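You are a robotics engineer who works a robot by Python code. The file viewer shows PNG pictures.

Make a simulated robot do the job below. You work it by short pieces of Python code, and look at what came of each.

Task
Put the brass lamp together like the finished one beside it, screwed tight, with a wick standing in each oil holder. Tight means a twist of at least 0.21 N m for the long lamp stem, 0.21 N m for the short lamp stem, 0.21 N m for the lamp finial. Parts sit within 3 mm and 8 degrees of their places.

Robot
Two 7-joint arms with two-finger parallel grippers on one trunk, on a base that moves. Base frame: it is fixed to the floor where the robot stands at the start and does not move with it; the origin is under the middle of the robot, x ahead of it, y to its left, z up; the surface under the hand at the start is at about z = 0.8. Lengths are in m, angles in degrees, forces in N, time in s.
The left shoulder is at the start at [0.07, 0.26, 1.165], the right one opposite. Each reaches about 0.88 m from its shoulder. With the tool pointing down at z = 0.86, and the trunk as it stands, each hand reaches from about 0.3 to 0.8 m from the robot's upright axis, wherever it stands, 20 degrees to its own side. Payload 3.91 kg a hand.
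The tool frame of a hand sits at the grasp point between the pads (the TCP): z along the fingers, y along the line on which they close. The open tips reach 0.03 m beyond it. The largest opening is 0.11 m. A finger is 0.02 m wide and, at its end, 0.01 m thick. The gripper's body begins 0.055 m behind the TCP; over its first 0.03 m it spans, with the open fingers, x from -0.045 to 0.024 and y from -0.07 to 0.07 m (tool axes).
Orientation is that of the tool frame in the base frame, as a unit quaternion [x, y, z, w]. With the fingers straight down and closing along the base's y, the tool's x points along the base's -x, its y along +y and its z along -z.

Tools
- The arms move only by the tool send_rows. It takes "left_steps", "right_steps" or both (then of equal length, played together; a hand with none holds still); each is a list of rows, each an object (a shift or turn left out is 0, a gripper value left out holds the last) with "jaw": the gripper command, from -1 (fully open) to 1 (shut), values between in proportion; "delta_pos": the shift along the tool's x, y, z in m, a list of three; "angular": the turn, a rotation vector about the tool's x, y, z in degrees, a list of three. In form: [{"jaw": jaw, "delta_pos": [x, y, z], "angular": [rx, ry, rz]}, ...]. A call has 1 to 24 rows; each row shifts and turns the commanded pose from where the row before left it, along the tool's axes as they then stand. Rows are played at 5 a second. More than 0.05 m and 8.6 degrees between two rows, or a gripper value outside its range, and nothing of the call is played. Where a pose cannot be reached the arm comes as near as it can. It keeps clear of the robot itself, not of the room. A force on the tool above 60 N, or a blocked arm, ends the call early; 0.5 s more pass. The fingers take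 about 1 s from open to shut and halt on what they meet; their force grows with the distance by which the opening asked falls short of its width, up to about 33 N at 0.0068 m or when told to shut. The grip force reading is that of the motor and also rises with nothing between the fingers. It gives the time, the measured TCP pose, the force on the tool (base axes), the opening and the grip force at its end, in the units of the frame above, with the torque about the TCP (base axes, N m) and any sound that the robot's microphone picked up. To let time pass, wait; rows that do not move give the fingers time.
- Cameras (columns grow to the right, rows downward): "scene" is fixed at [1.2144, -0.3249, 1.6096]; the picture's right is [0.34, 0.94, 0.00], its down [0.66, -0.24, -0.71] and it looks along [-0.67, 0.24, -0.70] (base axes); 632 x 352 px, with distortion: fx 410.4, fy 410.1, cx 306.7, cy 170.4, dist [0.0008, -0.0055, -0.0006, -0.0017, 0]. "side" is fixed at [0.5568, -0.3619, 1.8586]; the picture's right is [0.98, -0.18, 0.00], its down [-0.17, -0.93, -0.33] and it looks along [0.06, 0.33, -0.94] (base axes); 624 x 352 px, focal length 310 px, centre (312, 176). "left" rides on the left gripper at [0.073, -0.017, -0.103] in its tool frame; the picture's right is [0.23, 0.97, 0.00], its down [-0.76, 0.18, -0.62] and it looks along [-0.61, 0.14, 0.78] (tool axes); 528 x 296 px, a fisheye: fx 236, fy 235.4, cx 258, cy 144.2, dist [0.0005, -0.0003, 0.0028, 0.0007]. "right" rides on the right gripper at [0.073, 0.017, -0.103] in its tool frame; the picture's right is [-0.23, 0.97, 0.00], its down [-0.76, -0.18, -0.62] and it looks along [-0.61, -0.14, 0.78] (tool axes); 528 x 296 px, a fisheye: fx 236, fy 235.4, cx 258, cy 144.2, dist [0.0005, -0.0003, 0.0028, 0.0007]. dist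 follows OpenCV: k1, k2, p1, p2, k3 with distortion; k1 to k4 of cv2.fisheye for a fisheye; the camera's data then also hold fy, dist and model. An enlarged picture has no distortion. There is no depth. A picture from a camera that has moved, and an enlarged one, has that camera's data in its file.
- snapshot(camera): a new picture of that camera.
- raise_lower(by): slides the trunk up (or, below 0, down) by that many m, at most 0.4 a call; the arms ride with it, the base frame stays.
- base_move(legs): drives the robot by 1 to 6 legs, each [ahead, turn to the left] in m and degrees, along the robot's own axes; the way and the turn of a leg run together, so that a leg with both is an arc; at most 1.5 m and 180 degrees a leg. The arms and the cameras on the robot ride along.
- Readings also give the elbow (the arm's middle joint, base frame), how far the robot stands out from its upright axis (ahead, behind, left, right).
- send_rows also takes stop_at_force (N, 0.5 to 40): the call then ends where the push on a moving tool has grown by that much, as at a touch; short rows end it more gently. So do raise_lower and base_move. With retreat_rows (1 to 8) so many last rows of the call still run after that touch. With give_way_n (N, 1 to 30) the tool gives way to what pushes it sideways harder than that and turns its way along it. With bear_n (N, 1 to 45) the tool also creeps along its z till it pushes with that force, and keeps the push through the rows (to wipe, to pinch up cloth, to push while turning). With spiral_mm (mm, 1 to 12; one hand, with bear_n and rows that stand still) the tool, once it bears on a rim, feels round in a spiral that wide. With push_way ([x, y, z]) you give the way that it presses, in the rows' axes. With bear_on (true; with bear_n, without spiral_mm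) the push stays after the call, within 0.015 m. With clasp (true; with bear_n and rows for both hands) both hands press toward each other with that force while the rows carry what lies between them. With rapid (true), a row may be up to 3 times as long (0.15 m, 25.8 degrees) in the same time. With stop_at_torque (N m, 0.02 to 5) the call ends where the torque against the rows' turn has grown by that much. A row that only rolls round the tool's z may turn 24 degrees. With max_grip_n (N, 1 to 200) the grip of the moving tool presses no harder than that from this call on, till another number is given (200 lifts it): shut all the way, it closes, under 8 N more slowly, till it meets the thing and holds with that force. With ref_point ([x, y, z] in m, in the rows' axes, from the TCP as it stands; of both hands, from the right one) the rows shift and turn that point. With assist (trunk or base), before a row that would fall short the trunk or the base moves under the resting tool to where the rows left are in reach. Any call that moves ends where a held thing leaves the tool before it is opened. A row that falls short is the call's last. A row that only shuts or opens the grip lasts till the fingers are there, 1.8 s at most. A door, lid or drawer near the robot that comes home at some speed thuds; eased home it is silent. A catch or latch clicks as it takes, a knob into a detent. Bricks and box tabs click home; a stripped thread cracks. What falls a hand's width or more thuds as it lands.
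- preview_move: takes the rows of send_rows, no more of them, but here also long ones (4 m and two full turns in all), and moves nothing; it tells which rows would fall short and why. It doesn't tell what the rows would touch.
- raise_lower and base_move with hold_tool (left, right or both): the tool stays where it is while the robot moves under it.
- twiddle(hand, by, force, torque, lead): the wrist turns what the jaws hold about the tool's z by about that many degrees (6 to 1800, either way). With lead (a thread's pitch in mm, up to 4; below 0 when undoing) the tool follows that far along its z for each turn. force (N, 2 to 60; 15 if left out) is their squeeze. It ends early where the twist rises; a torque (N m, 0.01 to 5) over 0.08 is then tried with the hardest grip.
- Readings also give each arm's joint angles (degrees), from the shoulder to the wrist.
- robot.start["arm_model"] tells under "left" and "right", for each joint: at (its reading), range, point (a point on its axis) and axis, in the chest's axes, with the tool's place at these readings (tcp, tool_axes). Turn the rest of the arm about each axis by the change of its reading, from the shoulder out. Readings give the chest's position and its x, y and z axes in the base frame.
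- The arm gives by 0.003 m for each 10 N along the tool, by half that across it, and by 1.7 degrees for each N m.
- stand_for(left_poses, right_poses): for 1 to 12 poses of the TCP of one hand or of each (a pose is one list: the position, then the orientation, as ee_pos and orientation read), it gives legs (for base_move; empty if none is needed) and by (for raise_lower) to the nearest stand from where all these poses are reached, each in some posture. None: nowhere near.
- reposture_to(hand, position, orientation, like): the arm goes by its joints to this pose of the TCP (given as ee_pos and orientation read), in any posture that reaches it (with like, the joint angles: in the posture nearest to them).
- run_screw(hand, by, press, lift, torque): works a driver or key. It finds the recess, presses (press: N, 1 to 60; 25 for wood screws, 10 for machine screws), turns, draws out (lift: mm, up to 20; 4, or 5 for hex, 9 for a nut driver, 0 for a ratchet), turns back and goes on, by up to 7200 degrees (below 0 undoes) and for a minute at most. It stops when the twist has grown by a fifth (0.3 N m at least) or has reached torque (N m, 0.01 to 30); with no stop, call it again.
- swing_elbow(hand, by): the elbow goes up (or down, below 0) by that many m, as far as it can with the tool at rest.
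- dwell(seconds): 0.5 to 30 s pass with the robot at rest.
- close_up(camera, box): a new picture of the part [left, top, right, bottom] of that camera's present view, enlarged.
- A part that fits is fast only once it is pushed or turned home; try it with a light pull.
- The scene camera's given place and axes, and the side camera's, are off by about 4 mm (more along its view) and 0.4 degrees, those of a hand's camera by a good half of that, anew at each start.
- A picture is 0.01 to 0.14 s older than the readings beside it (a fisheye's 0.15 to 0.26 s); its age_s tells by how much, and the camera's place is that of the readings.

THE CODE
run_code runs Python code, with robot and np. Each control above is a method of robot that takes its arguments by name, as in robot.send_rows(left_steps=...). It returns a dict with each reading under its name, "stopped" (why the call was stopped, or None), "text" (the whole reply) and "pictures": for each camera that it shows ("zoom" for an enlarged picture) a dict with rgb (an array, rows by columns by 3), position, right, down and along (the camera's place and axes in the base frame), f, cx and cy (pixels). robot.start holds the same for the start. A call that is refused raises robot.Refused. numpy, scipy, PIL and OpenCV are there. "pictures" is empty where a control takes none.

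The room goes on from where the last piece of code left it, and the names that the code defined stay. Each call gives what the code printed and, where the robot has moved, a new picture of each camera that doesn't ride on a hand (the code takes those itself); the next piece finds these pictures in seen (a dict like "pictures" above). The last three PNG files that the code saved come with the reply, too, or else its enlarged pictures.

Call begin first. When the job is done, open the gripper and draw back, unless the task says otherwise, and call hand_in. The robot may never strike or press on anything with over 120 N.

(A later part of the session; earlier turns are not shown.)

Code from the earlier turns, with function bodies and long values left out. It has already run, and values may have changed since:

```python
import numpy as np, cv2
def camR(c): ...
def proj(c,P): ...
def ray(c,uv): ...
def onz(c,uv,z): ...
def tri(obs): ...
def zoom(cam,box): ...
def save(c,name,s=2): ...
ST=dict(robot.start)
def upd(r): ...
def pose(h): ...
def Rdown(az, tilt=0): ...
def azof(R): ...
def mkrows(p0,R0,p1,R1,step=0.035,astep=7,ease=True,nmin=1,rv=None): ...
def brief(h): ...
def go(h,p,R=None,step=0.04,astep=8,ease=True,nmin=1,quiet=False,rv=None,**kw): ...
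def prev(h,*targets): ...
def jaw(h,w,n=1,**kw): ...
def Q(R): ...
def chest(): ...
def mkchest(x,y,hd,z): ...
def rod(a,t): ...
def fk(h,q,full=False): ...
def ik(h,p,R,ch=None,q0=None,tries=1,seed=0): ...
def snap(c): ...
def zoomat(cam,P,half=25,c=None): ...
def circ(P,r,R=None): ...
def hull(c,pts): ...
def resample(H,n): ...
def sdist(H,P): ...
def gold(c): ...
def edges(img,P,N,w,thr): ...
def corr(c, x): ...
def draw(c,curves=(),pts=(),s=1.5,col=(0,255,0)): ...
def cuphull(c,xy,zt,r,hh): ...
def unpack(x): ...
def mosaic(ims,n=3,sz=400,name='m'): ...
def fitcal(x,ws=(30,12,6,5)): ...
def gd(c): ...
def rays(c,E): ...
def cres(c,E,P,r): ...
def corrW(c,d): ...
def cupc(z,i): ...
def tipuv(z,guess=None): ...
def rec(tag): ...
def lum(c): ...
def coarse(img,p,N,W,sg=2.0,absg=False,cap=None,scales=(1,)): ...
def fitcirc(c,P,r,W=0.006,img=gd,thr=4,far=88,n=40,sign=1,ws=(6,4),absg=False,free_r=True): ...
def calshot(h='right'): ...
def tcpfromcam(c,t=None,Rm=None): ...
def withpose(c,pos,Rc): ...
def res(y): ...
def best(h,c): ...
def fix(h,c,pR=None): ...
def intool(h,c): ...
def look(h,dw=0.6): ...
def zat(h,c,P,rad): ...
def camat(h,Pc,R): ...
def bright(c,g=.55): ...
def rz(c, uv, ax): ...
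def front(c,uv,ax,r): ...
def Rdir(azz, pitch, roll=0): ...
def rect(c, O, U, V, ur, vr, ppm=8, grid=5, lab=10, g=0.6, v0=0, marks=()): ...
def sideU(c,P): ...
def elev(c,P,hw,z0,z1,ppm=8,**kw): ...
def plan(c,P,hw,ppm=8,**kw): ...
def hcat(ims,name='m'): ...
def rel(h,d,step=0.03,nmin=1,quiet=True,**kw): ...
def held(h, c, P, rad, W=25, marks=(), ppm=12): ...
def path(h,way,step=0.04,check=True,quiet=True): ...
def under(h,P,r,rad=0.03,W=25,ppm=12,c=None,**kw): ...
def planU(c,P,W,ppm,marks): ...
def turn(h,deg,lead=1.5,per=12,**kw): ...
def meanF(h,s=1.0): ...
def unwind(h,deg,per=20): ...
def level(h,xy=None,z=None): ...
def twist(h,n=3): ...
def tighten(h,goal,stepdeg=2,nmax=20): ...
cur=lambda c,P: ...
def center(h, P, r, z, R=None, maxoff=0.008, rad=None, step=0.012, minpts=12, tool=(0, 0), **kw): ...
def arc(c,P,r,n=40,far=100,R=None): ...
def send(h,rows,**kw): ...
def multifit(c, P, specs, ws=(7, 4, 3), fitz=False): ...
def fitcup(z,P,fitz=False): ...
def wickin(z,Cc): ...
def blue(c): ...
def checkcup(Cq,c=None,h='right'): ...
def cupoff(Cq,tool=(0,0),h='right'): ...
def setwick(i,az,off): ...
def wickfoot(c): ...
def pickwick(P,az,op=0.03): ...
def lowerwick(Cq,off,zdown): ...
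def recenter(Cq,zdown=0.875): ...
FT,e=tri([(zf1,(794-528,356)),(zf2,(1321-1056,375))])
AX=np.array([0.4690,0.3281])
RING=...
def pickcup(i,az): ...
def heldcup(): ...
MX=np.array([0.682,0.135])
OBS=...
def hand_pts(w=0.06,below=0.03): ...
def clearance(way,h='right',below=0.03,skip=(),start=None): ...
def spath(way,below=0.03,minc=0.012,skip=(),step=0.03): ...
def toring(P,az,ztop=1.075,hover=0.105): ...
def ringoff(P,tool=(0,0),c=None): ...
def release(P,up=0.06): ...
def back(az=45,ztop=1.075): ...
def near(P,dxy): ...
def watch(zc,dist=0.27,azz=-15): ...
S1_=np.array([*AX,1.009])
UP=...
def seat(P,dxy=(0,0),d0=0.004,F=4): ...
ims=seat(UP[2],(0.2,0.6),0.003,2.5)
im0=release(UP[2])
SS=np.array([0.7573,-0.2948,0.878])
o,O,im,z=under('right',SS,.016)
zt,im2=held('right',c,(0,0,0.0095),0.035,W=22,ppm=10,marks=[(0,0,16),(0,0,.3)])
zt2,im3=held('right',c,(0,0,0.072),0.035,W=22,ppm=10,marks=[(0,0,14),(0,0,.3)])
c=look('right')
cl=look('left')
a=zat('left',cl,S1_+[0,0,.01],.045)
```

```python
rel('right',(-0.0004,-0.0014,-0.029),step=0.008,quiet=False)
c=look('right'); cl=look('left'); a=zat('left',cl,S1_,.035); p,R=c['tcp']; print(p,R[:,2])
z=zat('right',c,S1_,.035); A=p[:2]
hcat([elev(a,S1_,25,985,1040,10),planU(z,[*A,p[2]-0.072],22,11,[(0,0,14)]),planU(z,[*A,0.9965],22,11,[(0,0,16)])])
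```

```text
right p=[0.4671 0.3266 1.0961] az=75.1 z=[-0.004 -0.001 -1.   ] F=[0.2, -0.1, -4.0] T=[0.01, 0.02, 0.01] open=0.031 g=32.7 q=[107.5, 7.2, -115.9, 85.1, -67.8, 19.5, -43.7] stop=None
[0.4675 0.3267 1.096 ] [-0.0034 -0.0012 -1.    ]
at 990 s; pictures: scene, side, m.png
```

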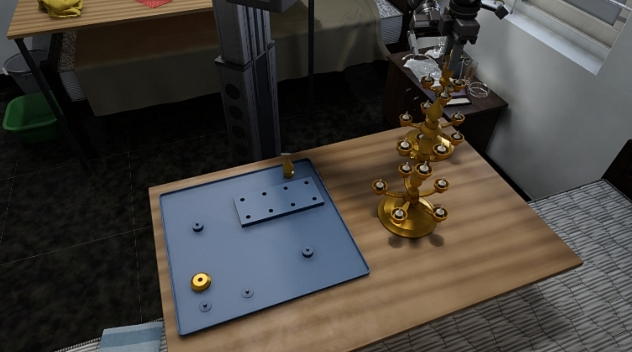

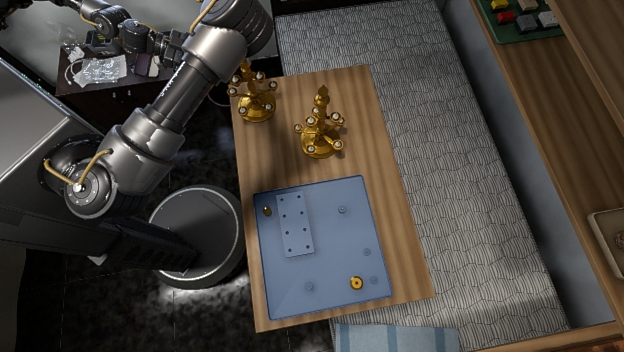

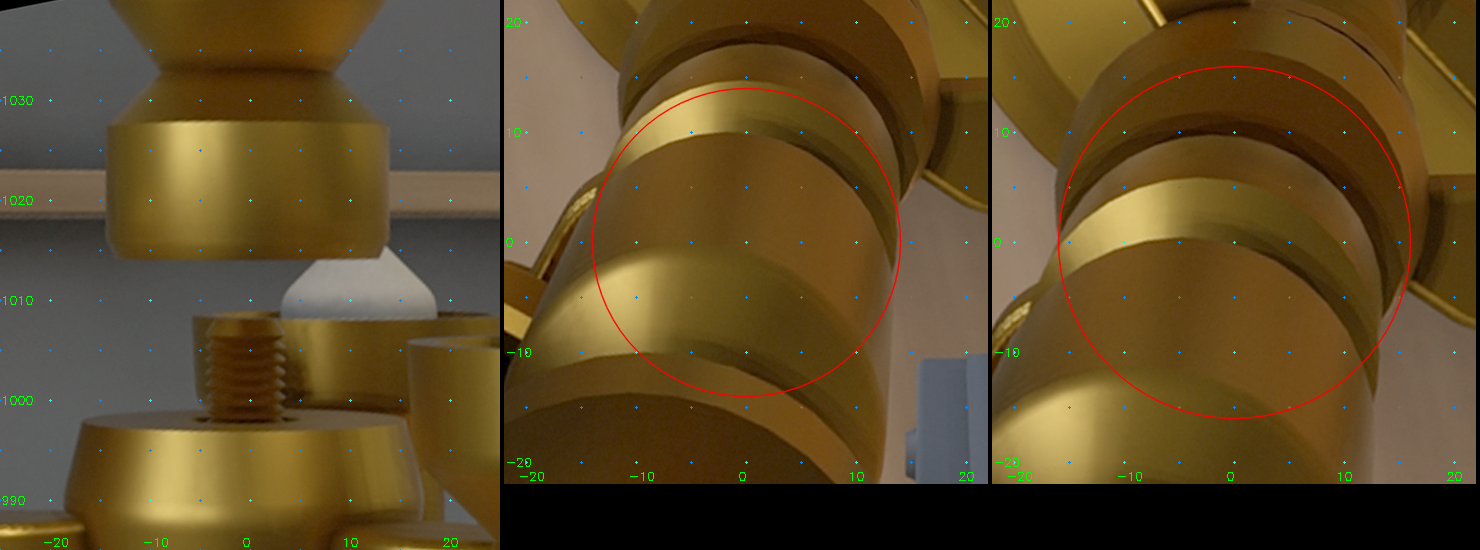

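```python
rel('right',(0.0003,0,-0.003))
r=rel('right',(0,0,-0.011),step=0.001,ease=False,stop_at_force=4,quiet=False)
def gapview(zc=1.005):
    cl=look('left'); a=zat('left',cl,[*AX,zc],.035); return elev(a,[*AX,zc],25,zc*1e3-22,zc*1e3+30,11)
hcat([gapview()]); print(brief('right'))
```

```text
right p=[0.4686 0.3267 1.0854] az=75.1 z=[-0.004 -0.001 -1.   ] F=[0.3, 1.5, -2.9] T=[0.01, 0.03, 0.01] open=0.031 g=32.6 q=[106.4, 7.2, -116.2, 84.8, -67.3, 18.6, -43.9] stop=stopped in row 10 (right hand): the force on the tool changed by as much as was asked; the commanded pose now lies on the row's line, as far along as the tool got
right p=[0.4686 0.3267 1.0854] az=75.1 z=[-0.004 -0.001 -1.   ] F=[1.7, 1.5, -1.6] T=[0.01, 0.04, -0.02] open=0.031 g=32.6 q=[106.4, 7.2, -116.2, 84.8, -67.3, 18.6, -43.9] stop=None
at 993 s; pictures: scene, side, m.png
```

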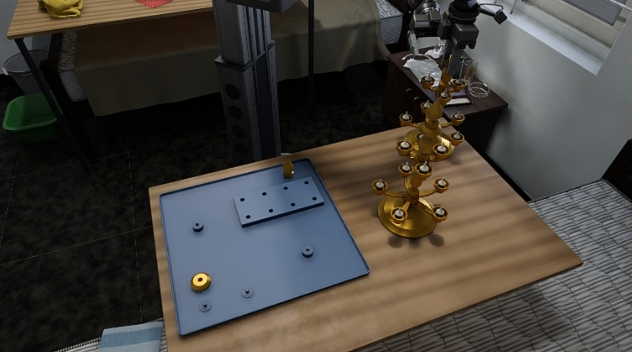

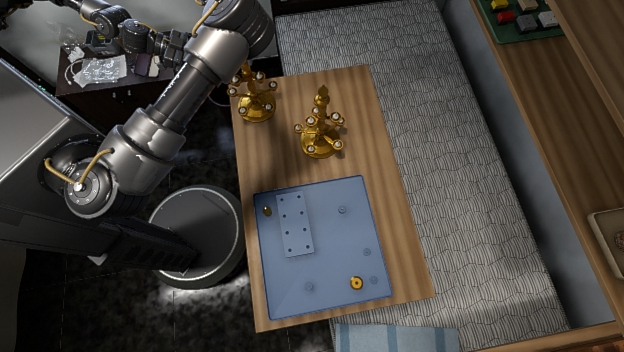

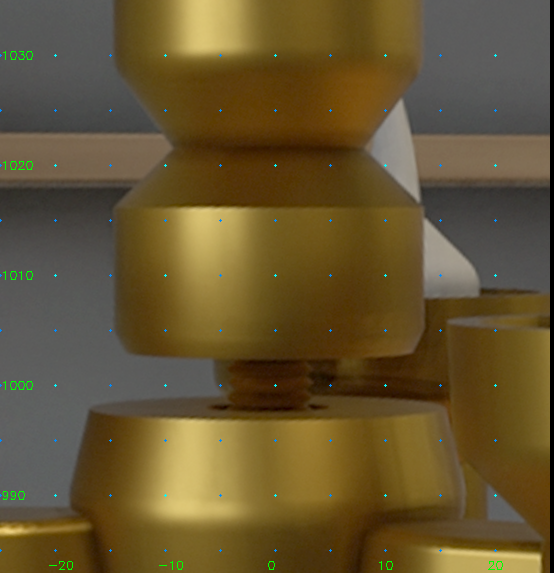

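```python
def stroke(deg=220,per=11,op=0.044):
    jaw('right',op); unwind('right',deg); send('right',[{'jaw':1}]); f0=ST['right_contact_force']
    r=turn('right',deg,per=per,stop_at_torque=0.12); print('grip F',f0,brief('right')); return r
r=turn('right',165,per=11,stop_at_torque=0.12); print(brief('right')); ims=[gapview()]
for i in range(3):
    if r['stopped']: break
    r=stroke(); ims.append(gapview())
hcat([cv2.resize(i,None,fx=.7,fy=.7) for i in ims])
```

```text
right p=[0.4687 0.3302 1.0842] az=-90.3 z=[ 0.004  0.007 -1.   ] F=[2.9, 7.1, -4.3] T=[0.15, -0.36, 0.03] open=0.031 g=33.1 q=[103.9, 8.1, -111.5, 84.1, -71.7, 15.2, 120.1] stop=None
grip F [3.0, 3.3, 0.0] right p=[0.4667 0.3295 1.0841] az=-90.5 z=[ 0.001  0.004 -1.   ] F=[2.6, 7.5, -0.9] T=[0.09, -0.38, 0.01] open=0.0309 g=32.8 q=[105.1, 7.6, -113.9, 84.4, -69.4, 16.6, 121.0] stop=None
grip F [2.1, 3.4, -1.1] right p=[0.4682 0.3277 1.0856] az=-90.2 z=[ 0.003  0.003 -1.   ] F=[1.8, 6.9, -0.3] T=[0.14, -0.12, 0.02] open=0.0314 g=32.9 q=[104.8, 7.7, -113.8, 84.3, -69.5, 16.5, 120.8] stop=None
grip F [0.9, 3.4, -0.2] right p=[0.4688 0.3285 1.0852] az=-89.8 z=[-0.     0.003 -1.   ] F=[2.3, 4.0, 0.2] T=[0.04, -0.07, 0.02] open=0.031 g=33.4 q=[104.9, 7.6, -113.6, 84.1, -69.8, 16.6, 120.2] stop=None
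at 1026 s; pictures: scene, side, m.png
```

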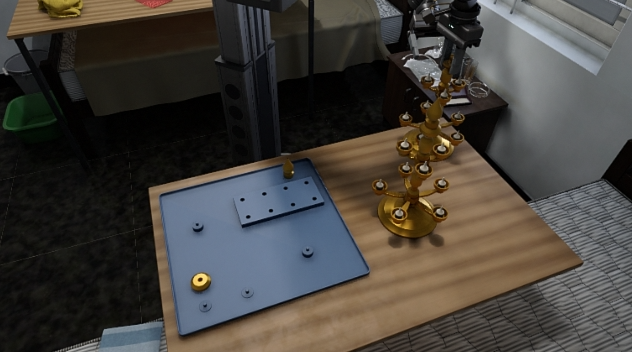

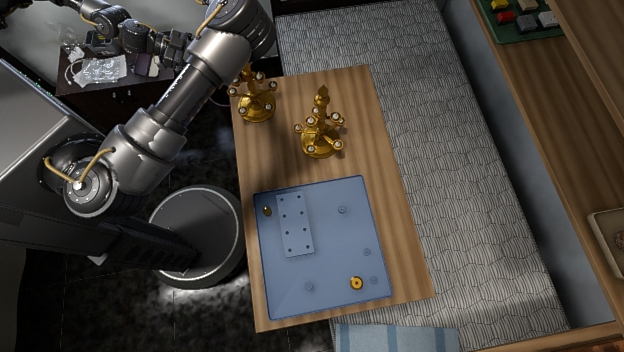

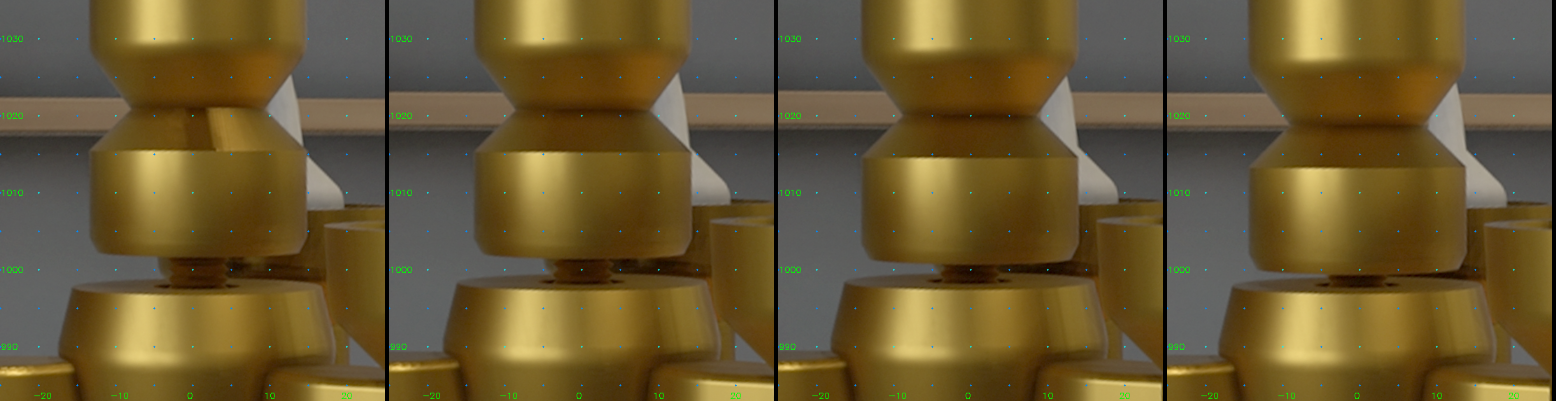

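```python
rel('right',(0.0003,0.0008,-0.001)); print(meanF('right')); ims=[]
for i in range(4):
    r=stroke(200,per=10 if i<1 else 5); ims.append(gapview())
    if r['stopped']: break
hcat([cv2.resize(i,None,fx=.7,fy=.7) for i in ims])
```

```text
(array([2.5, 3.4, 1.1]), array([-0.02, -0.01,  0.  ]))
grip F [1.6, 0.3, 0.2] right p=[0.469  0.3281 1.0848] az=-90.2 z=[ 0.006 -0.    -1.   ] F=[2.0, 0.2, 0.1] T=[0.02, -0.33, 0.02] open=0.0313 g=32.4 q=[104.3, 7.6, -112.7, 83.7, -70.9, 16.2, 120.0] stop=None
grip F [1.2, 0.8, -0.2] right p=[0.467  0.3285 1.0846] az=-90.0 z=[ 0.001  0.004 -1.   ] F=[1.6, 3.4, 0.2] T=[-0.01, -0.17, 0.05] open=0.0314 g=33.0 q=[103.6, 8.0, -111.8, 83.7, -71.5, 15.2, 119.5] stop=None
grip F [0.7, 0.8, 0.5] right p=[0.4681 0.3288 1.0841] az=-90.2 z=[-0.003 -0.003 -1.   ] F=[1.3, -2.8, -0.6] T=[0.07, -0.1, 0.03] open=0.0313 g=33.2 q=[104.3, 7.2, -113.8, 83.4, -69.9, 16.6, 120.0] stop=None
STOPPED stopped in row 3 (right hand): the torque grew by the amount asked; the commanded pose is now the measured one
grip F [2.6, 0.8, 1.1] right p=[0.4687 0.3277 1.0857] az=99.4 z=[ 0.002 -0.001 -1.   ] F=[0.3, -0.4, 0.8] T=[-0.01, -0.07, -0.08] open=0.0312 g=32.5 q=[110.9, 4.3, -126.5, 86.3, -56.4, 22.9, -63.4] stop=stopped in row 3 (right hand): the torque grew by the amount asked; the commanded pose is now the measured one
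at 1071 s; pictures: scene, side, m.png
```

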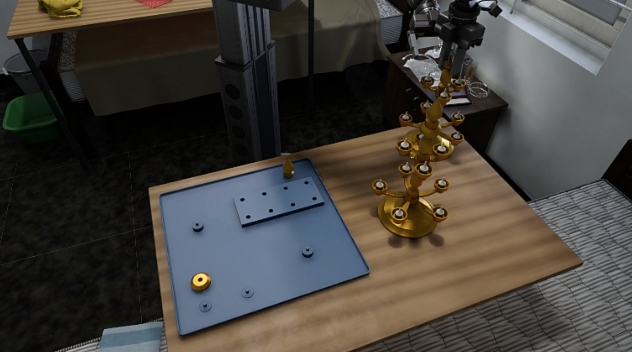

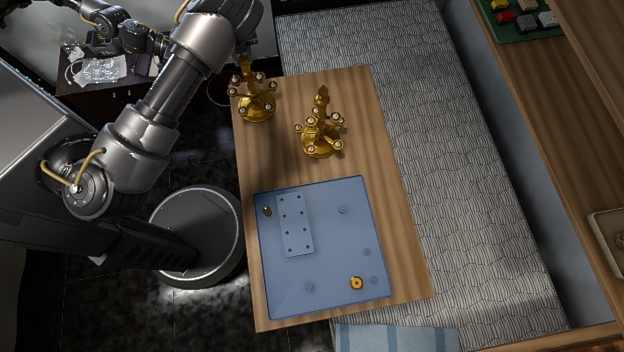

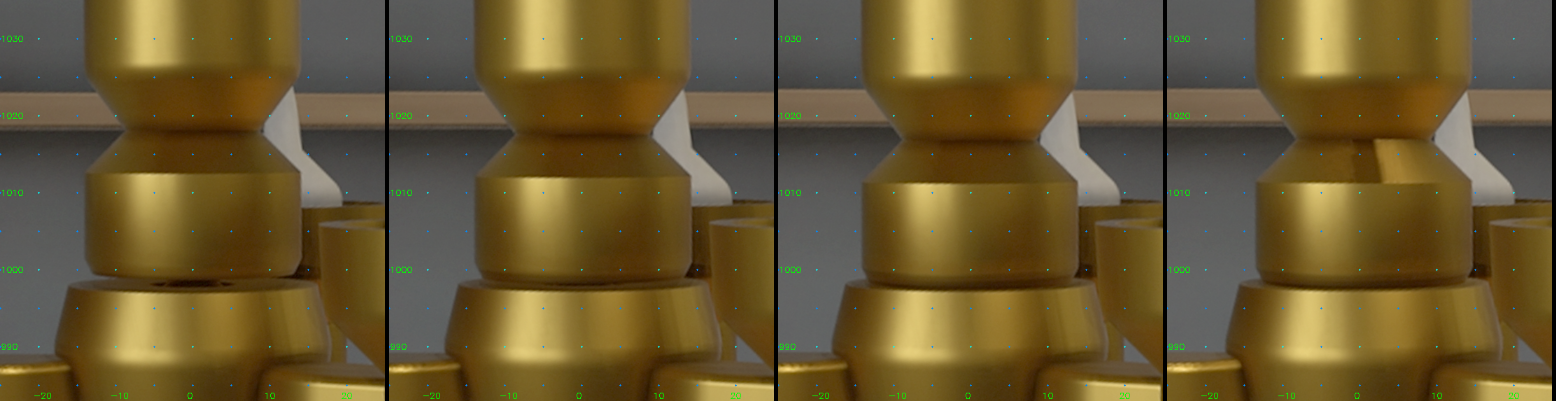

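```python
def wide(zc=1.0):
    cl=look('left'); a=zat('left',cl,[*AX,zc],.08); return elev(a,[*AX,zc],70,zc*1e3-35,zc*1e3+45,5,grid=10,lab=20)
i0=wide()
tighten('right',0.30,2,18)
hcat([i0,wide()])
```

```text
0 97.4 [0.12 0.14 0.05] [2.1, -1.6, 1.4]
1 95.7 [0.15 0.11 0.11] [1.4, 2.5, 1.1]
2 93.6 [0.2  0.18 0.12] [3.6, 2.8, 1.6]
3 91.5 [0.18 0.16 0.11] [2.6, 1.2, 0.3]
4 89.6 [0.18 0.14 0.16] [1.8, 0.6, 0.4]
5 87.7 [0.2  0.15 0.15] [1.3, 2.3, 0.7]
6 85.4 [0.13 0.14 0.12] [0.6, -0.2, 0.2]
7 83.8 [0.26 0.19 0.12] [-0.2, -0.1, 1.1]
8 81.4 [0.21 0.23 0.19] [0.9, 2.5, 1.1]
9 79.6 [0.26 0.24 0.19] [1.0, 2.5, 0.4]
10 77.7 [0.29 0.28 0.19] [1.9, 2.8, 1.2]
11 75.5 [0.27 0.2  0.18] [2.1, 2.4, 0.0]
12 73.6 [0.28 0.22 0.16] [2.3, -1.0, 0.0]
13 71.8 [0.31 0.26 0.19] [2.2, -1.8, -0.6]
14 69.6 [0.33 0.27 0.25] [2.6, -2.0, 0.2]
15 67.7 [0.38 0.3  0.19] [1.1, -0.9, 0.3]
16 65.7 [0.38 0.28 0.24] [0.4, -1.0, 1.3]
at 1098 s; pictures: scene, side, m.png
```

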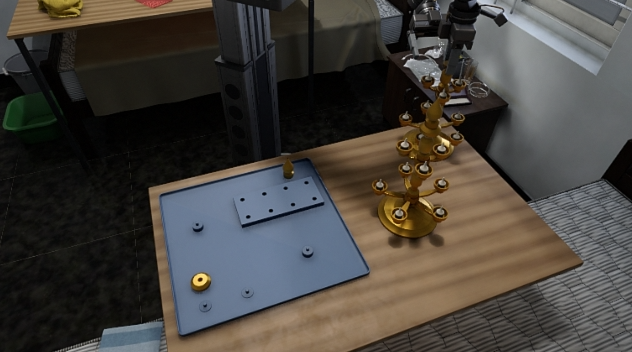

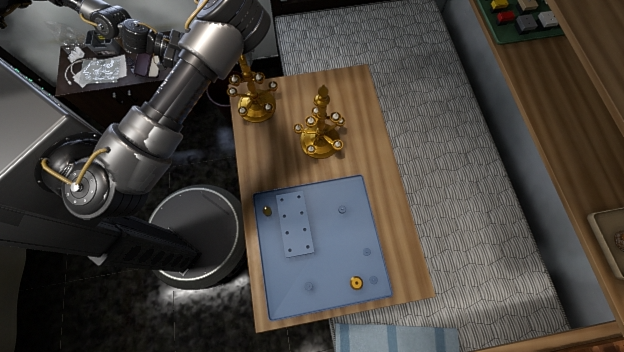

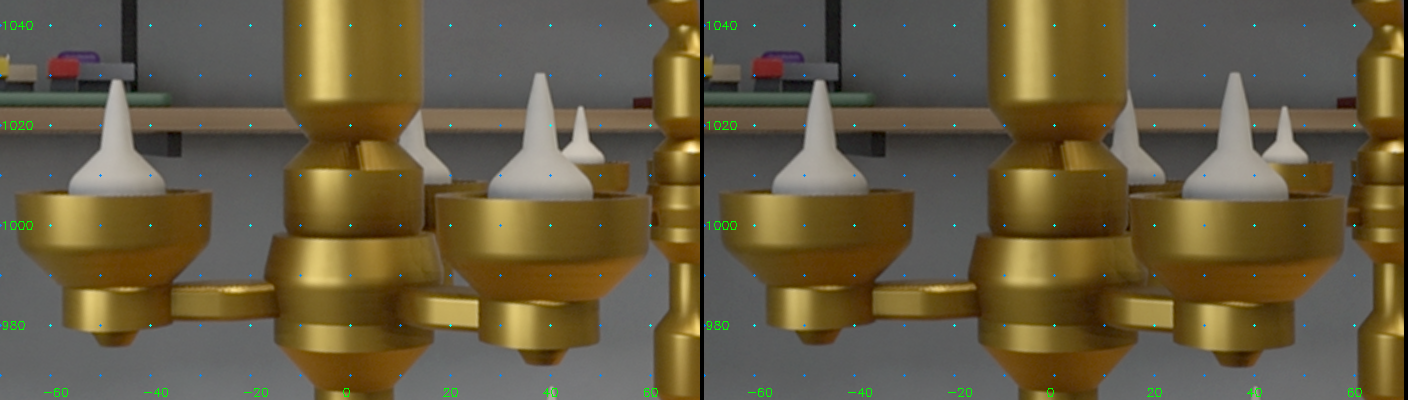

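```python
jaw('right',0.05); rel('right',(0,0,0.07),step=0.015)
OBS['stem2']=(AX,0.017,0.99,1.074); OBS['stud2']=(AX,0.005,1.07,1.101)
c=look('right'); z=zat('right',c,[*AX,0.97],.11)
a=plan(z,[*AX,1.0065],75,4,grid=10,lab=20,marks=[((P[0]-AX[0])*1e3,(P[1]-AX[1])*1e3,18.35) for P in UP.values()])
b=plan(z,[*AX,.886],105,3,grid=10,lab=20,marks=[((P[0]-AX[0])*1e3,(P[1]-AX[1])*1e3,18.35) for P in RING.values()])
hcat([a,b],'t')
CAP=np.array([0.701,-0.384,0.82])
spath([((0.455,0.22,1.15),Rdown(60)),((0.455,0.13,1.10),Rdown(30)),((0.51,-0.03,1.0),Rdown(-10)),((0.62,-0.2,0.96),Rdown(-50)),((0.70,-0.38,0.90),Rdown(-70))],step=0.04)
c1=look('right'); zc1=zat('right',c1,CAP,0.03)
path('right',[((0.66,-0.39,0.885),Rdown(-160,25))])
c2=look('right'); zc2=zat('right',c2,CAP,0.03)
mosaic([bright(zc1),bright(zc2)],2,528)
```

```text
clearance (0.025, 'stud2', [0.0, 0.0, 0.03], [0.468, 0.324, 1.156])
right p=[ 0.7004 -0.3819  0.8998] az=-70.0 z=[-0.003  0.002 -1.   ] F=[-0.4, 0.1, -1.1] T=[-0.03, 0.01, -0.01] open=0.0502 g=0.1 q=[83.8, 90.2, -126.3, 70.9, -49.3, 12.9, 9.3] stop=None elbow [0.5075, -0.3966, 1.3063]
right p=[ 0.6591 -0.3909  0.8851] az=-159.8 z=[ 0.398  0.148 -0.905] F=[-0.5, 0.6, 0.3] T=[0.02, -0.01, 0.03] open=0.0502 g=0.1 q=[90.3, 108.2, -141.7, 90.9, -13.7, -3.1, 95.1] stop=None elbow [0.4113, -0.4728, 1.3064]
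at 1115 s; pictures: scene, side, t.png, m.png
```

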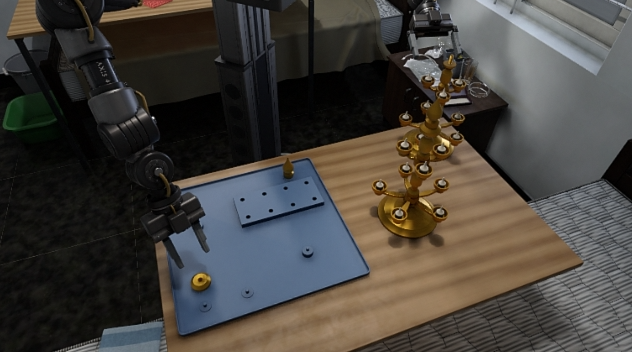

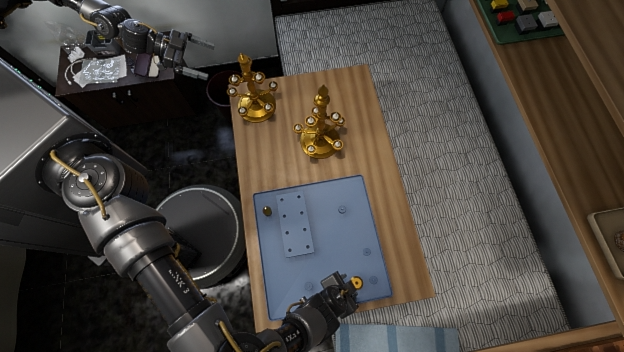

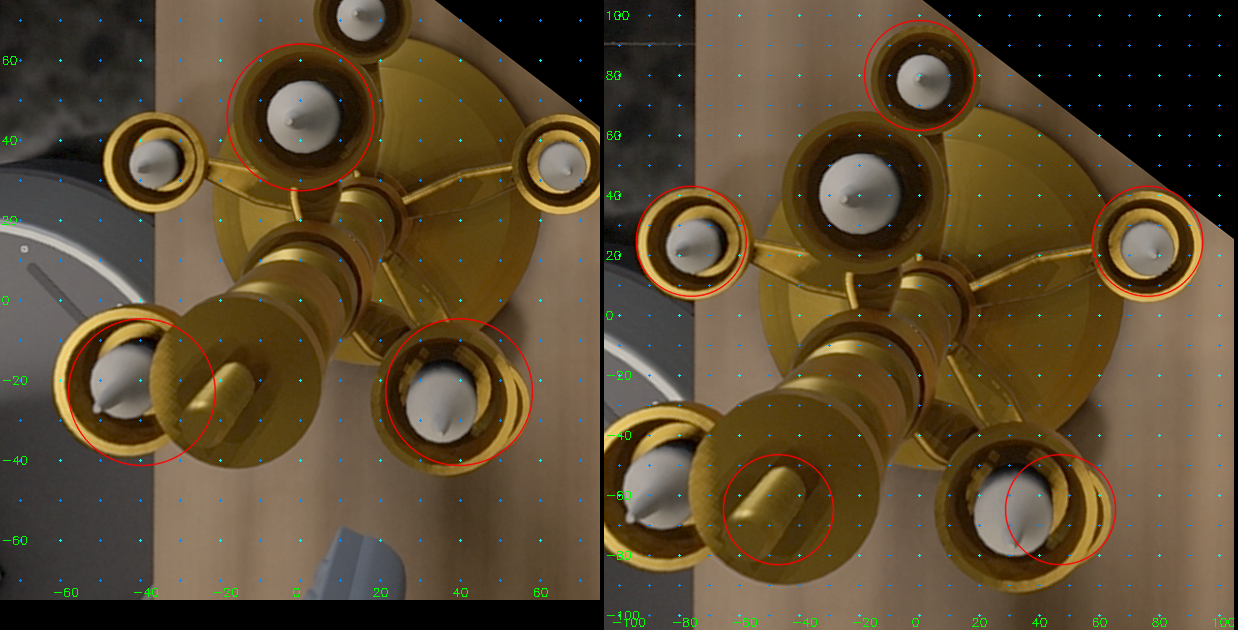

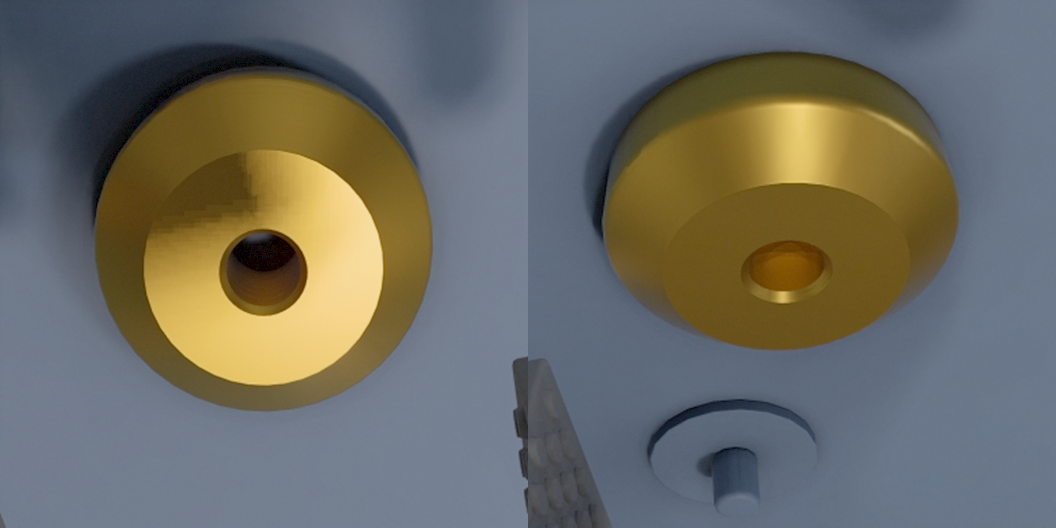

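```python
P,e=tri([(zc1,(263.5,272)),(zc2,(787-528,272))]); print(P,e); CAP=P
print('top r',np.linalg.norm(onz(zc1,(144,268),P[2])-onz(zc1,(383,268),P[2]))/2,'wide',rz(zc2,(604-528,228),P),rz(zc2,(958-528,205),P))
print('front edge',front(zc2,(790-528,100),P,.0215),front(zc2,(790-528,52),P,.0205))
p,R=watch(1.105); print(p,ik('left',p,R,q0=ST['left_joint angles']))
path('left',[(p,R)])
cl=look('left'); b=zat('left',cl,(*MX,1.11),.07); a=zat('left',cl,(*AX,1.085),.05)
hcat([elev(b,MX,35,1050,1165,6),elev(a,AX,35,1050,1165,6),elev(zc2,P,30,790,840,8)])
```

```text
[ 0.7013 -0.3851  0.8188] [0.0002 0.0002]
top r 0.014826317146922214 wide (np.float64(21.7), np.float64(812.1)) (np.float64(21.3), np.float64(813.5))
front edge [ 0.6799 -0.3869  0.8131] [ 0.6808 -0.3861  0.8046]
[0.3331 0.3824 1.1241] (array([ 66.,  42., -80., 125., -24., -28.,  82.]), 0.0, 19.0, array([-0.09,  0.59,  1.22]))
left p=[0.3327 0.383  1.1243] az=164.8 z=[ 0.874 -0.238 -0.424] F=[0.5, 0.0, 0.3] T=[0.0, -0.02, 0.04] open=0.1103 g=0.0 q=[82.9, 41.8, -103.5, 125.7, -8.9, -27.7, 85.7] stop=None elbow [-0.0747, 0.6078, 1.284]
at 1117 s; pictures: scene, side, m.png
```

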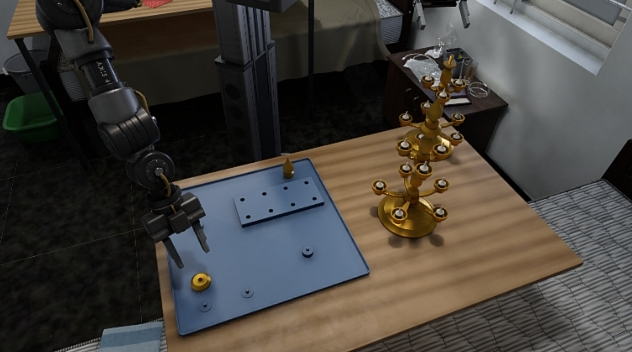

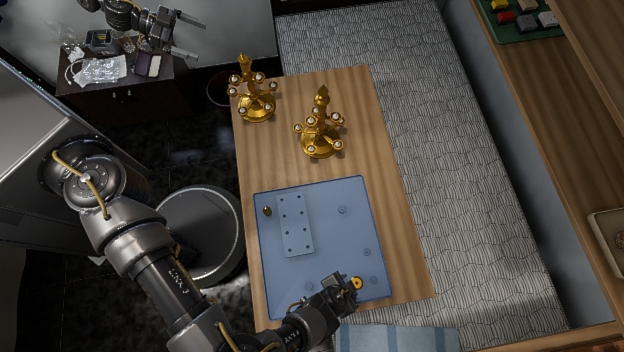

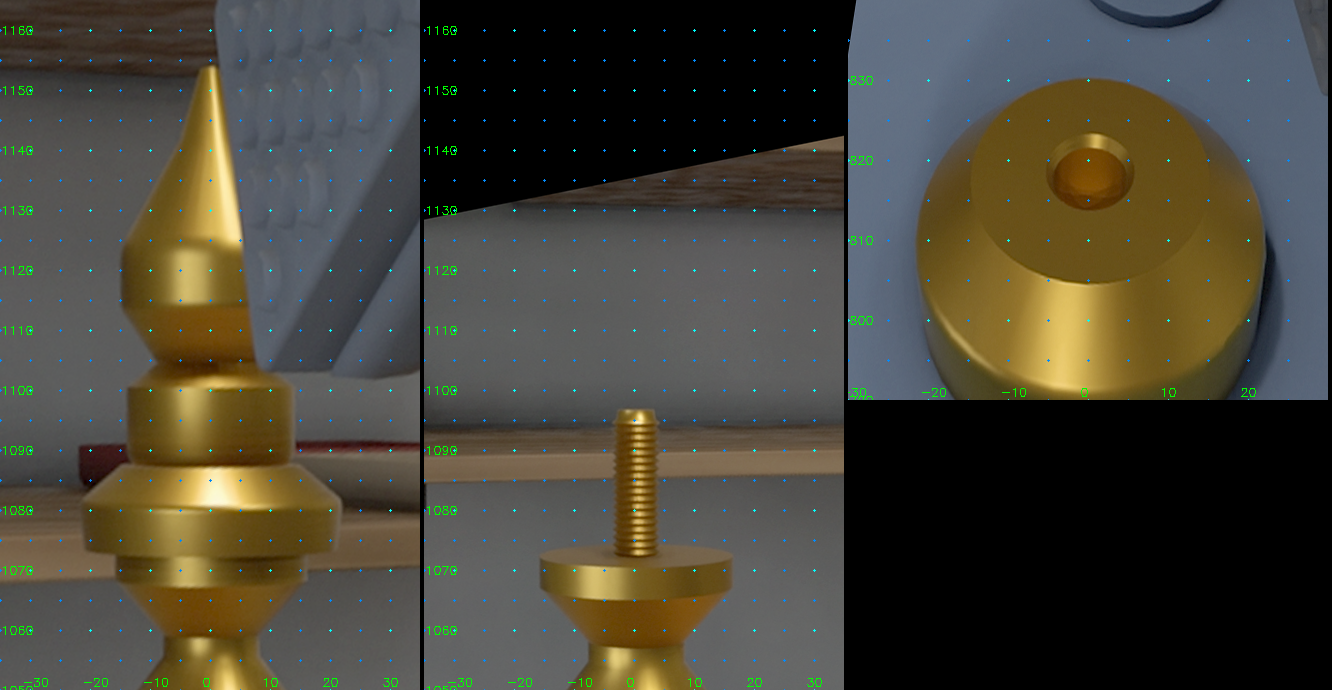

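```python
jaw('right',0.06); R=Rdown(-70)
path('right',[((0.67,-0.387,0.91),Rdown(-130)),((*CAP[:2],0.90),R),((*CAP[:2],0.87),R)])
CW=np.array([*CAP[:2],0.8125])
_,im=center('right',CW,.0216,0.85,R,rad=.035)
_,im=center('right',CW,.0216,0.842,rad=.035)
r=rel('right',(0,0,0.8365-pose('right')[0][2]),step=0.002,ease=False,stop_at_force=3,quiet=False)
o,O,im,z=under('right',CW,.0216,rad=.035,W=28,ppm=9); hcat([im,bright(z['rgb'])])
```

```text
right p=[ 0.7022 -0.3848  0.8699] az=-69.6 z=[ 0.003  0.    -1.   ] F=[-0.5, 0.0, -0.6] T=[0.01, 0.01, 0.02] open=0.0603 g=0.1 q=[64.8, 85.8, -117.9, 67.2, -38.6, 16.3, 13.3] stop=None elbow [0.5234, -0.3821, 1.2995]
fit [ 0.7007 -0.3852  0.8125] 21.42 40 offset mm [-0.2  0.3  0. ] tcp [ 0.7007 -0.3854  0.8707] [ 0.004 -0.001 -1.   ]
fit [ 0.701  -0.3843  0.8125] 21.43 40 offset mm [-0.5  0.8  0. ] tcp [ 0.7014 -0.3851  0.8493] [ 0.003 -0.001 -1.   ]
right p=[ 0.6991 -0.3845  0.8384] az=-70.3 z=[ 0.002 -0.001 -1.   ] F=[-0.7, -0.6, -1.4] T=[-0.04, 0.0, 0.06] open=0.0603 g=0.1 q=[54.4, 82.5, -112.6, 63.7, -33.7, 17.6, 15.9] stop=None
fit [ 0.7002 -0.3848  0.8125] 21.51 40 offset mm [ 1.1 -0.1  0. ] tcp [ 0.6991 -0.3846  0.8387] [ 0.002 -0.003 -1.   ]
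at 1127 s; pictures: scene, side, m.png
```

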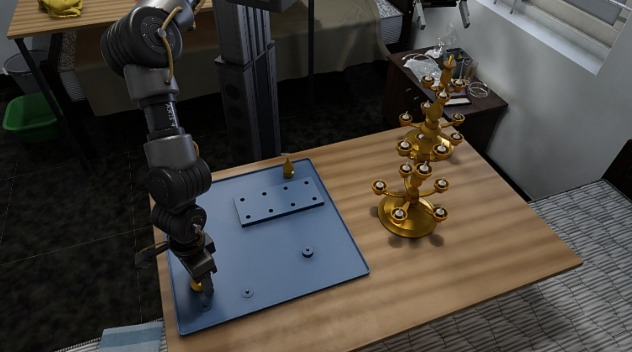

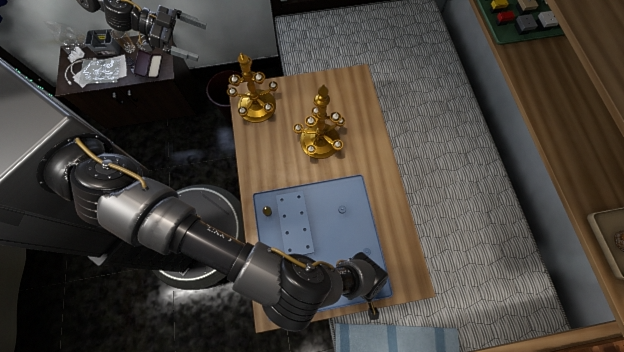

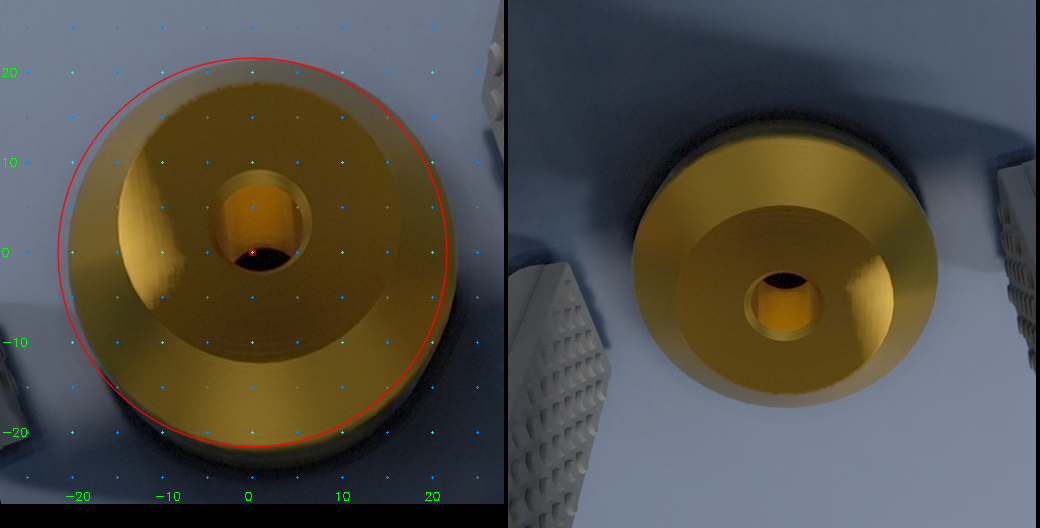

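```python
r=rel('right',(0.001,0,-0.002),step=0.001,ease=False,stop_at_force=3,quiet=False)
jaw('right',0.049); send('right',[{'jaw':1}]); print(brief('right'))
rel('right',(0,0,0.03),step=0.008,quiet=False)
c=look('right'); zt,im2=held('right',c,(0,0,0.018),0.035,W=25,ppm=9,marks=[(0,0,14.8),(0,0,5.5)])
spath([((*CAP[:2],0.94),Rdown(-70)),((0.62,-0.2,0.97),Rdown(-30)),((0.51,-0.03,1.02),Rdown(20)),((0.455,0.13,1.11),Rdown(60)),((0.455,0.22,1.16),Rdown(75)),((*AX,1.16),Rdown(75))],below=0.034)
go('right',(0.4680,0.3280,1.139),Rdown(75),step=0.012)
S2_=np.array([*AX,1.097])
c=look('right'); cl=look('left'); a=zat('left',cl,S2_,.04); p,R=c['tcp']; print(p,R[:,2])
zt,im3=held('right',c,(0,0,0.018),0.035,W=25,ppm=9,marks=[(0,0,14.8),(0,0,5.5)]); z=zat('right',c,[*AX,1.075],.035)
hcat([im3,elev(a,S2_,30,1065,1125,8),planU(z,[*p[:2],1.070],22,10,[(0,0,16)])])
```

```text
right p=[ 0.7003 -0.3848  0.8364] az=-70.3 z=[ 0.002 -0.001 -1.   ] F=[-0.4, -0.8, -0.1] T=[0.0, -0.03, 0.02] open=0.0603 g=0.0 q=[54.1, 82.1, -112.6, 63.1, -33.4, 18.0, 15.9] stop=None
right p=[ 0.7005 -0.3849  0.8362] az=-70.3 z=[ 0.002 -0.001 -1.   ] F=[0.3, 0.1, 0.4] T=[0.0, -0.03, 0.0] open=0.0426 g=33.2 q=[54.0, 82.0, -112.6, 63.0, -33.3, 18.1, 15.9] stop=None
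right p=[ 0.7015 -0.3846  0.8661] az=-70.3 z=[ 0.002 -0.001 -1.   ] F=[0.2, -0.1, -0.6] T=[0.01, 0.02, 0.01] open=0.0426 g=32.3 q=[58.4, 85.9, -110.0, 66.9, -40.2, 15.7, 12.8] stop=None
  clearance (0.025, 'stud2', [0.0, 0.0, 0.034], [0.469, 0.328, 1.16])
right p=[0.4697 0.3279 1.1596] az=74.9 z=[ 0.004 -0.002 -1.   ] F=[0.2, 0.4, -2.0] T=[-0.02, 0.0, 0.02] open=0.0426 g=33.6 q=[114.9, 6.6, -116.6, 84.8, -69.0, 26.6, -43.8] stop=None elbow [0.4948, 0.0934, 1.4793]
right p=[0.4686 0.327  1.1388] az=74.9 z=[ 0.003 -0.    -1.   ] F=[-0.1, 0.3, -0.8] T=[-0.05, -0.01, -0.01] open=0.0426 g=32.7 q=[112.7, 6.8, -117.0, 85.3, -67.9, 24.3, -43.1] stop=None
[0.4695 0.3269 1.1385] [ 0.0034 -0.0014 -1.    ]
at 1146 s; pictures: scene, side, m.png
```

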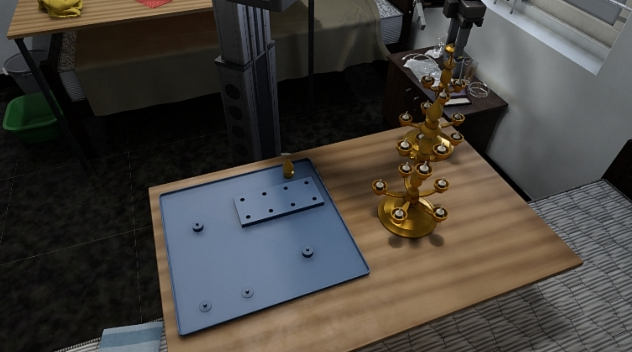

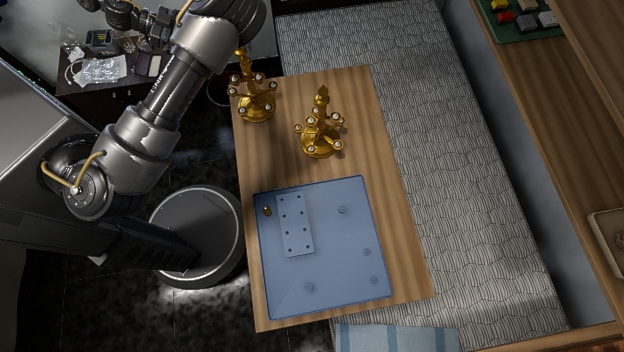

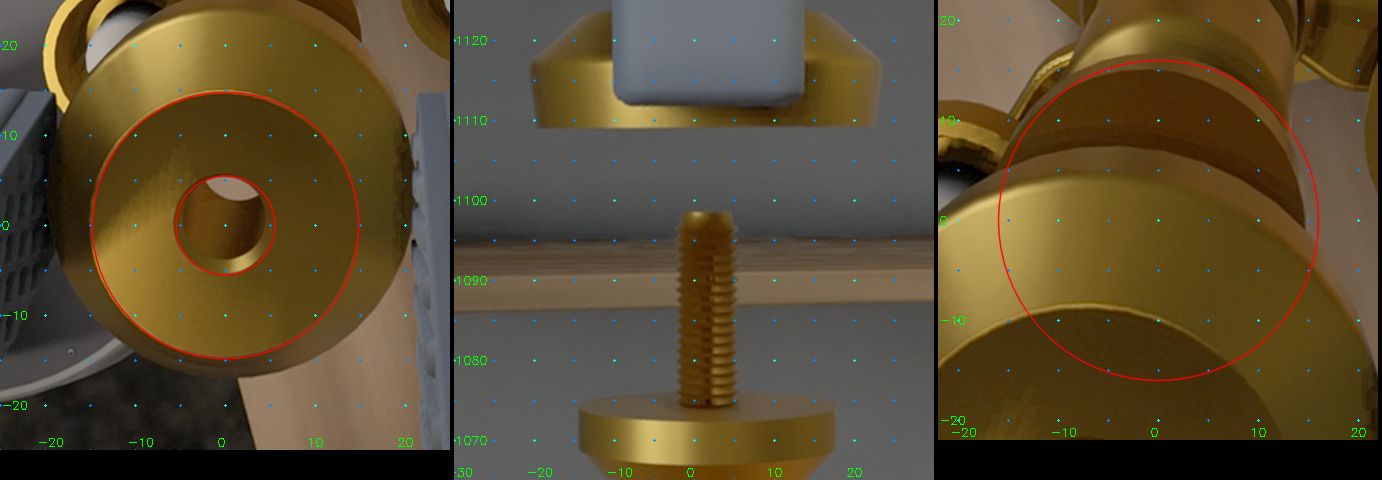

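```python
rel('right',(-0.0011,0.0003,-0.007),step=0.004)
r=rel('right',(0,0,-0.033),step=0.0015,ease=False,stop_at_force=4,quiet=False)
cl=look('left'); print(brief('right')); a=zat('left',cl,S2_-[0,0,.01],.04); hcat([elev(a,S2_,30,1055,1115,8)])
```

```text
right p=[0.4686 0.3286 1.1034] az=75.3 z=[-0.006  0.001 -1.   ] F=[-0.1, -0.9, -1.6] T=[0.01, 0.04, 0.04] open=0.0426 g=33.1 q=[109.1, 6.6, -117.8, 85.0, -66.0, 21.3, -43.3] stop=stopped in row 20 (right hand): the force on the tool changed by as much as was asked; the commanded pose now lies on the row's line, as far along as the tool got
right p=[0.4685 0.3285 1.1035] az=75.3 z=[-0.006  0.001 -1.   ] F=[0.2, -0.4, -1.8] T=[-0.02, 0.03, -0.03] open=0.0426 g=33.0 q=[109.1, 6.6, -117.8, 85.0, -66.0, 21.3, -43.3] stop=None
at 1152 s; pictures: scene, side, m.png
```

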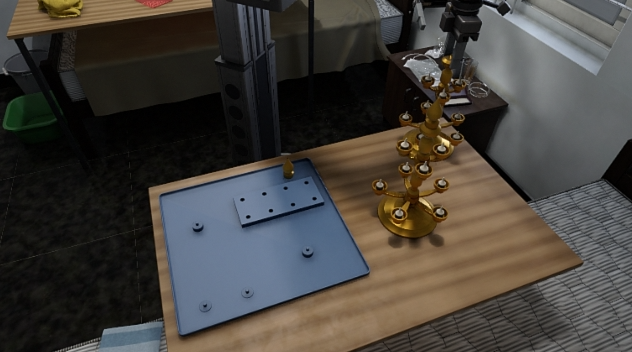

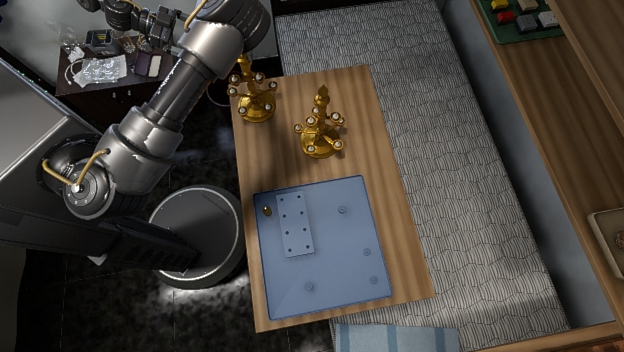

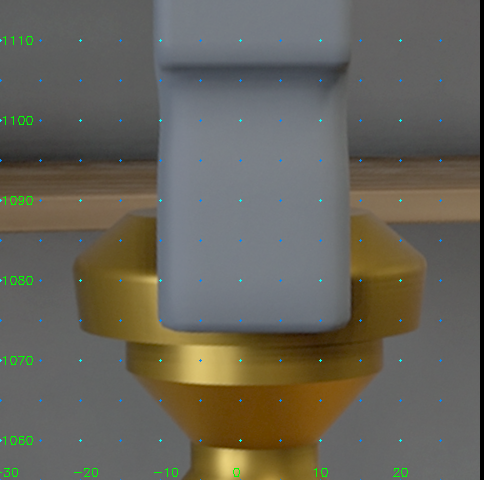

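```python
jaw('right',0.056); rel('right',(0,0,0.055),step=0.015); OBS['cap']=(AX,0.022,1.07,1.089); del OBS['finial']
R=Rdown(10)
spath([((0.455,0.22,1.15),Rdown(60)),((0.455,0.13,1.10),Rdown(40)),((0.50,-0.03,1.0),Rdown(20)),((*FT[:2],0.94),R),((*FT[:2],0.915),R)],step=0.04)
jaw('right',0.046)
FB=np.array([*FT[:2],0.8425])
c=look('right'); z=zat('right',c,FB,0.04); p=c['tcp'][0]; print(p)
hcat([plan(z,[*p[:2],.8724],20,10,marks=[(0,0,1.5)]),plan(z,[*p[:2],.8425],20,10,marks=[(0,0,14.8)])])
```

```text
clearance (0.027, 'stud2', [0.0, 0.0, 0.03], [0.466, 0.324, 1.158])
right p=[ 0.4542 -0.102   0.914 ] az=10.3 z=[ 0.    -0.002 -1.   ] F=[0.1, -0.4, 0.5] T=[-0.02, 0.02, -0.02] open=0.0566 g=0.1 q=[79.7, 68.0, -124.7, 136.2, -58.9, -33.4, 3.4] stop=None elbow [0.5813, -0.276, 1.2917]
[ 0.4546 -0.1032  0.9149]
at 1162 s; pictures: scene, side, m.png
```

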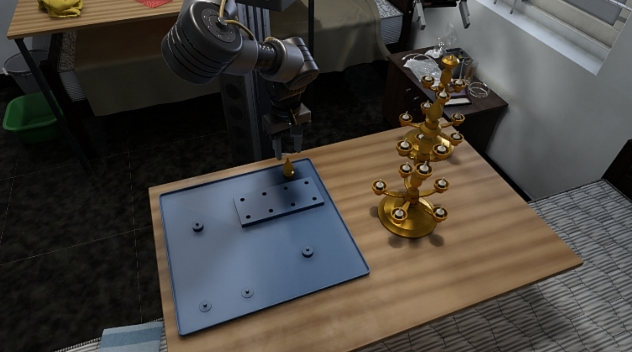

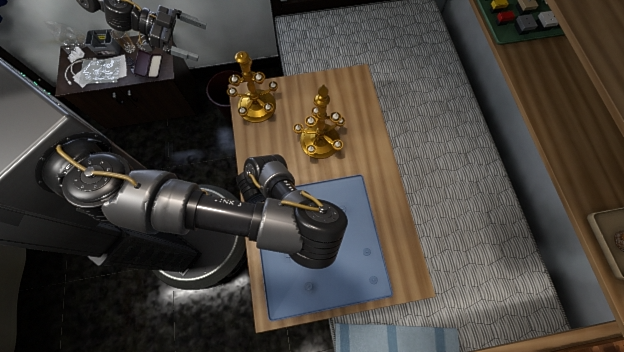

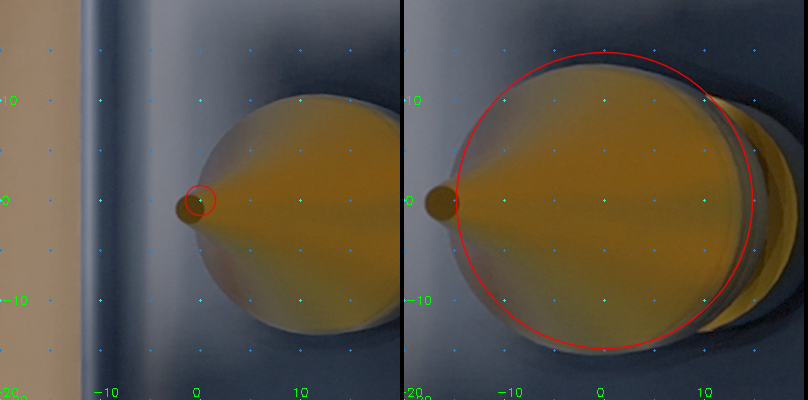

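```python
go('right',pose('right')[0]+[-0.001,-0.0009,-0.045],Rdown(10),step=0.012)
r=rel('right',(0,0,0.848-pose('right')[0][2]),step=0.004,ease=False,stop_at_force=4,quiet=False)
def finview():
    c=look('right'); z=zat('right',c,FB+[0,0,.01],0.04); p=c['tcp'][0]; print(p,c['tcp'][1][:,2])
    hcat([plan(z,[*p[:2],.8724],20,10,marks=[(0,0,1.5)]),plan(z,[*p[:2],.8425],20,10,marks=[(0,0,14.6)]),plan(z,[*p[:2],.819],20,10,marks=[(0,0,14)])])
finview()
```

```text
right p=[ 0.4553 -0.1034  0.8693] az=10.3 z=[ 0.    -0.002 -1.   ] F=[0.1, 0.3, 0.5] T=[0.03, -0.02, -0.01] open=0.0455 g=0.0 q=[71.3, 66.2, -124.2, 128.9, -50.0, -35.9, -4.8] stop=None
right p=[ 0.4539 -0.1049  0.8491] az=10.3 z=[ 0.    -0.002 -1.   ] F=[0.7, -0.5, -0.2] T=[-0.04, -0.01, -0.02] open=0.0455 g=0.0 q=[67.8, 64.9, -124.0, 125.6, -46.1, -36.6, -8.0] stop=None
[ 0.4546 -0.105   0.8493] [ 0.0007 -0.0025 -1.    ]
at 1166 s; pictures: scene, side, m.png
```

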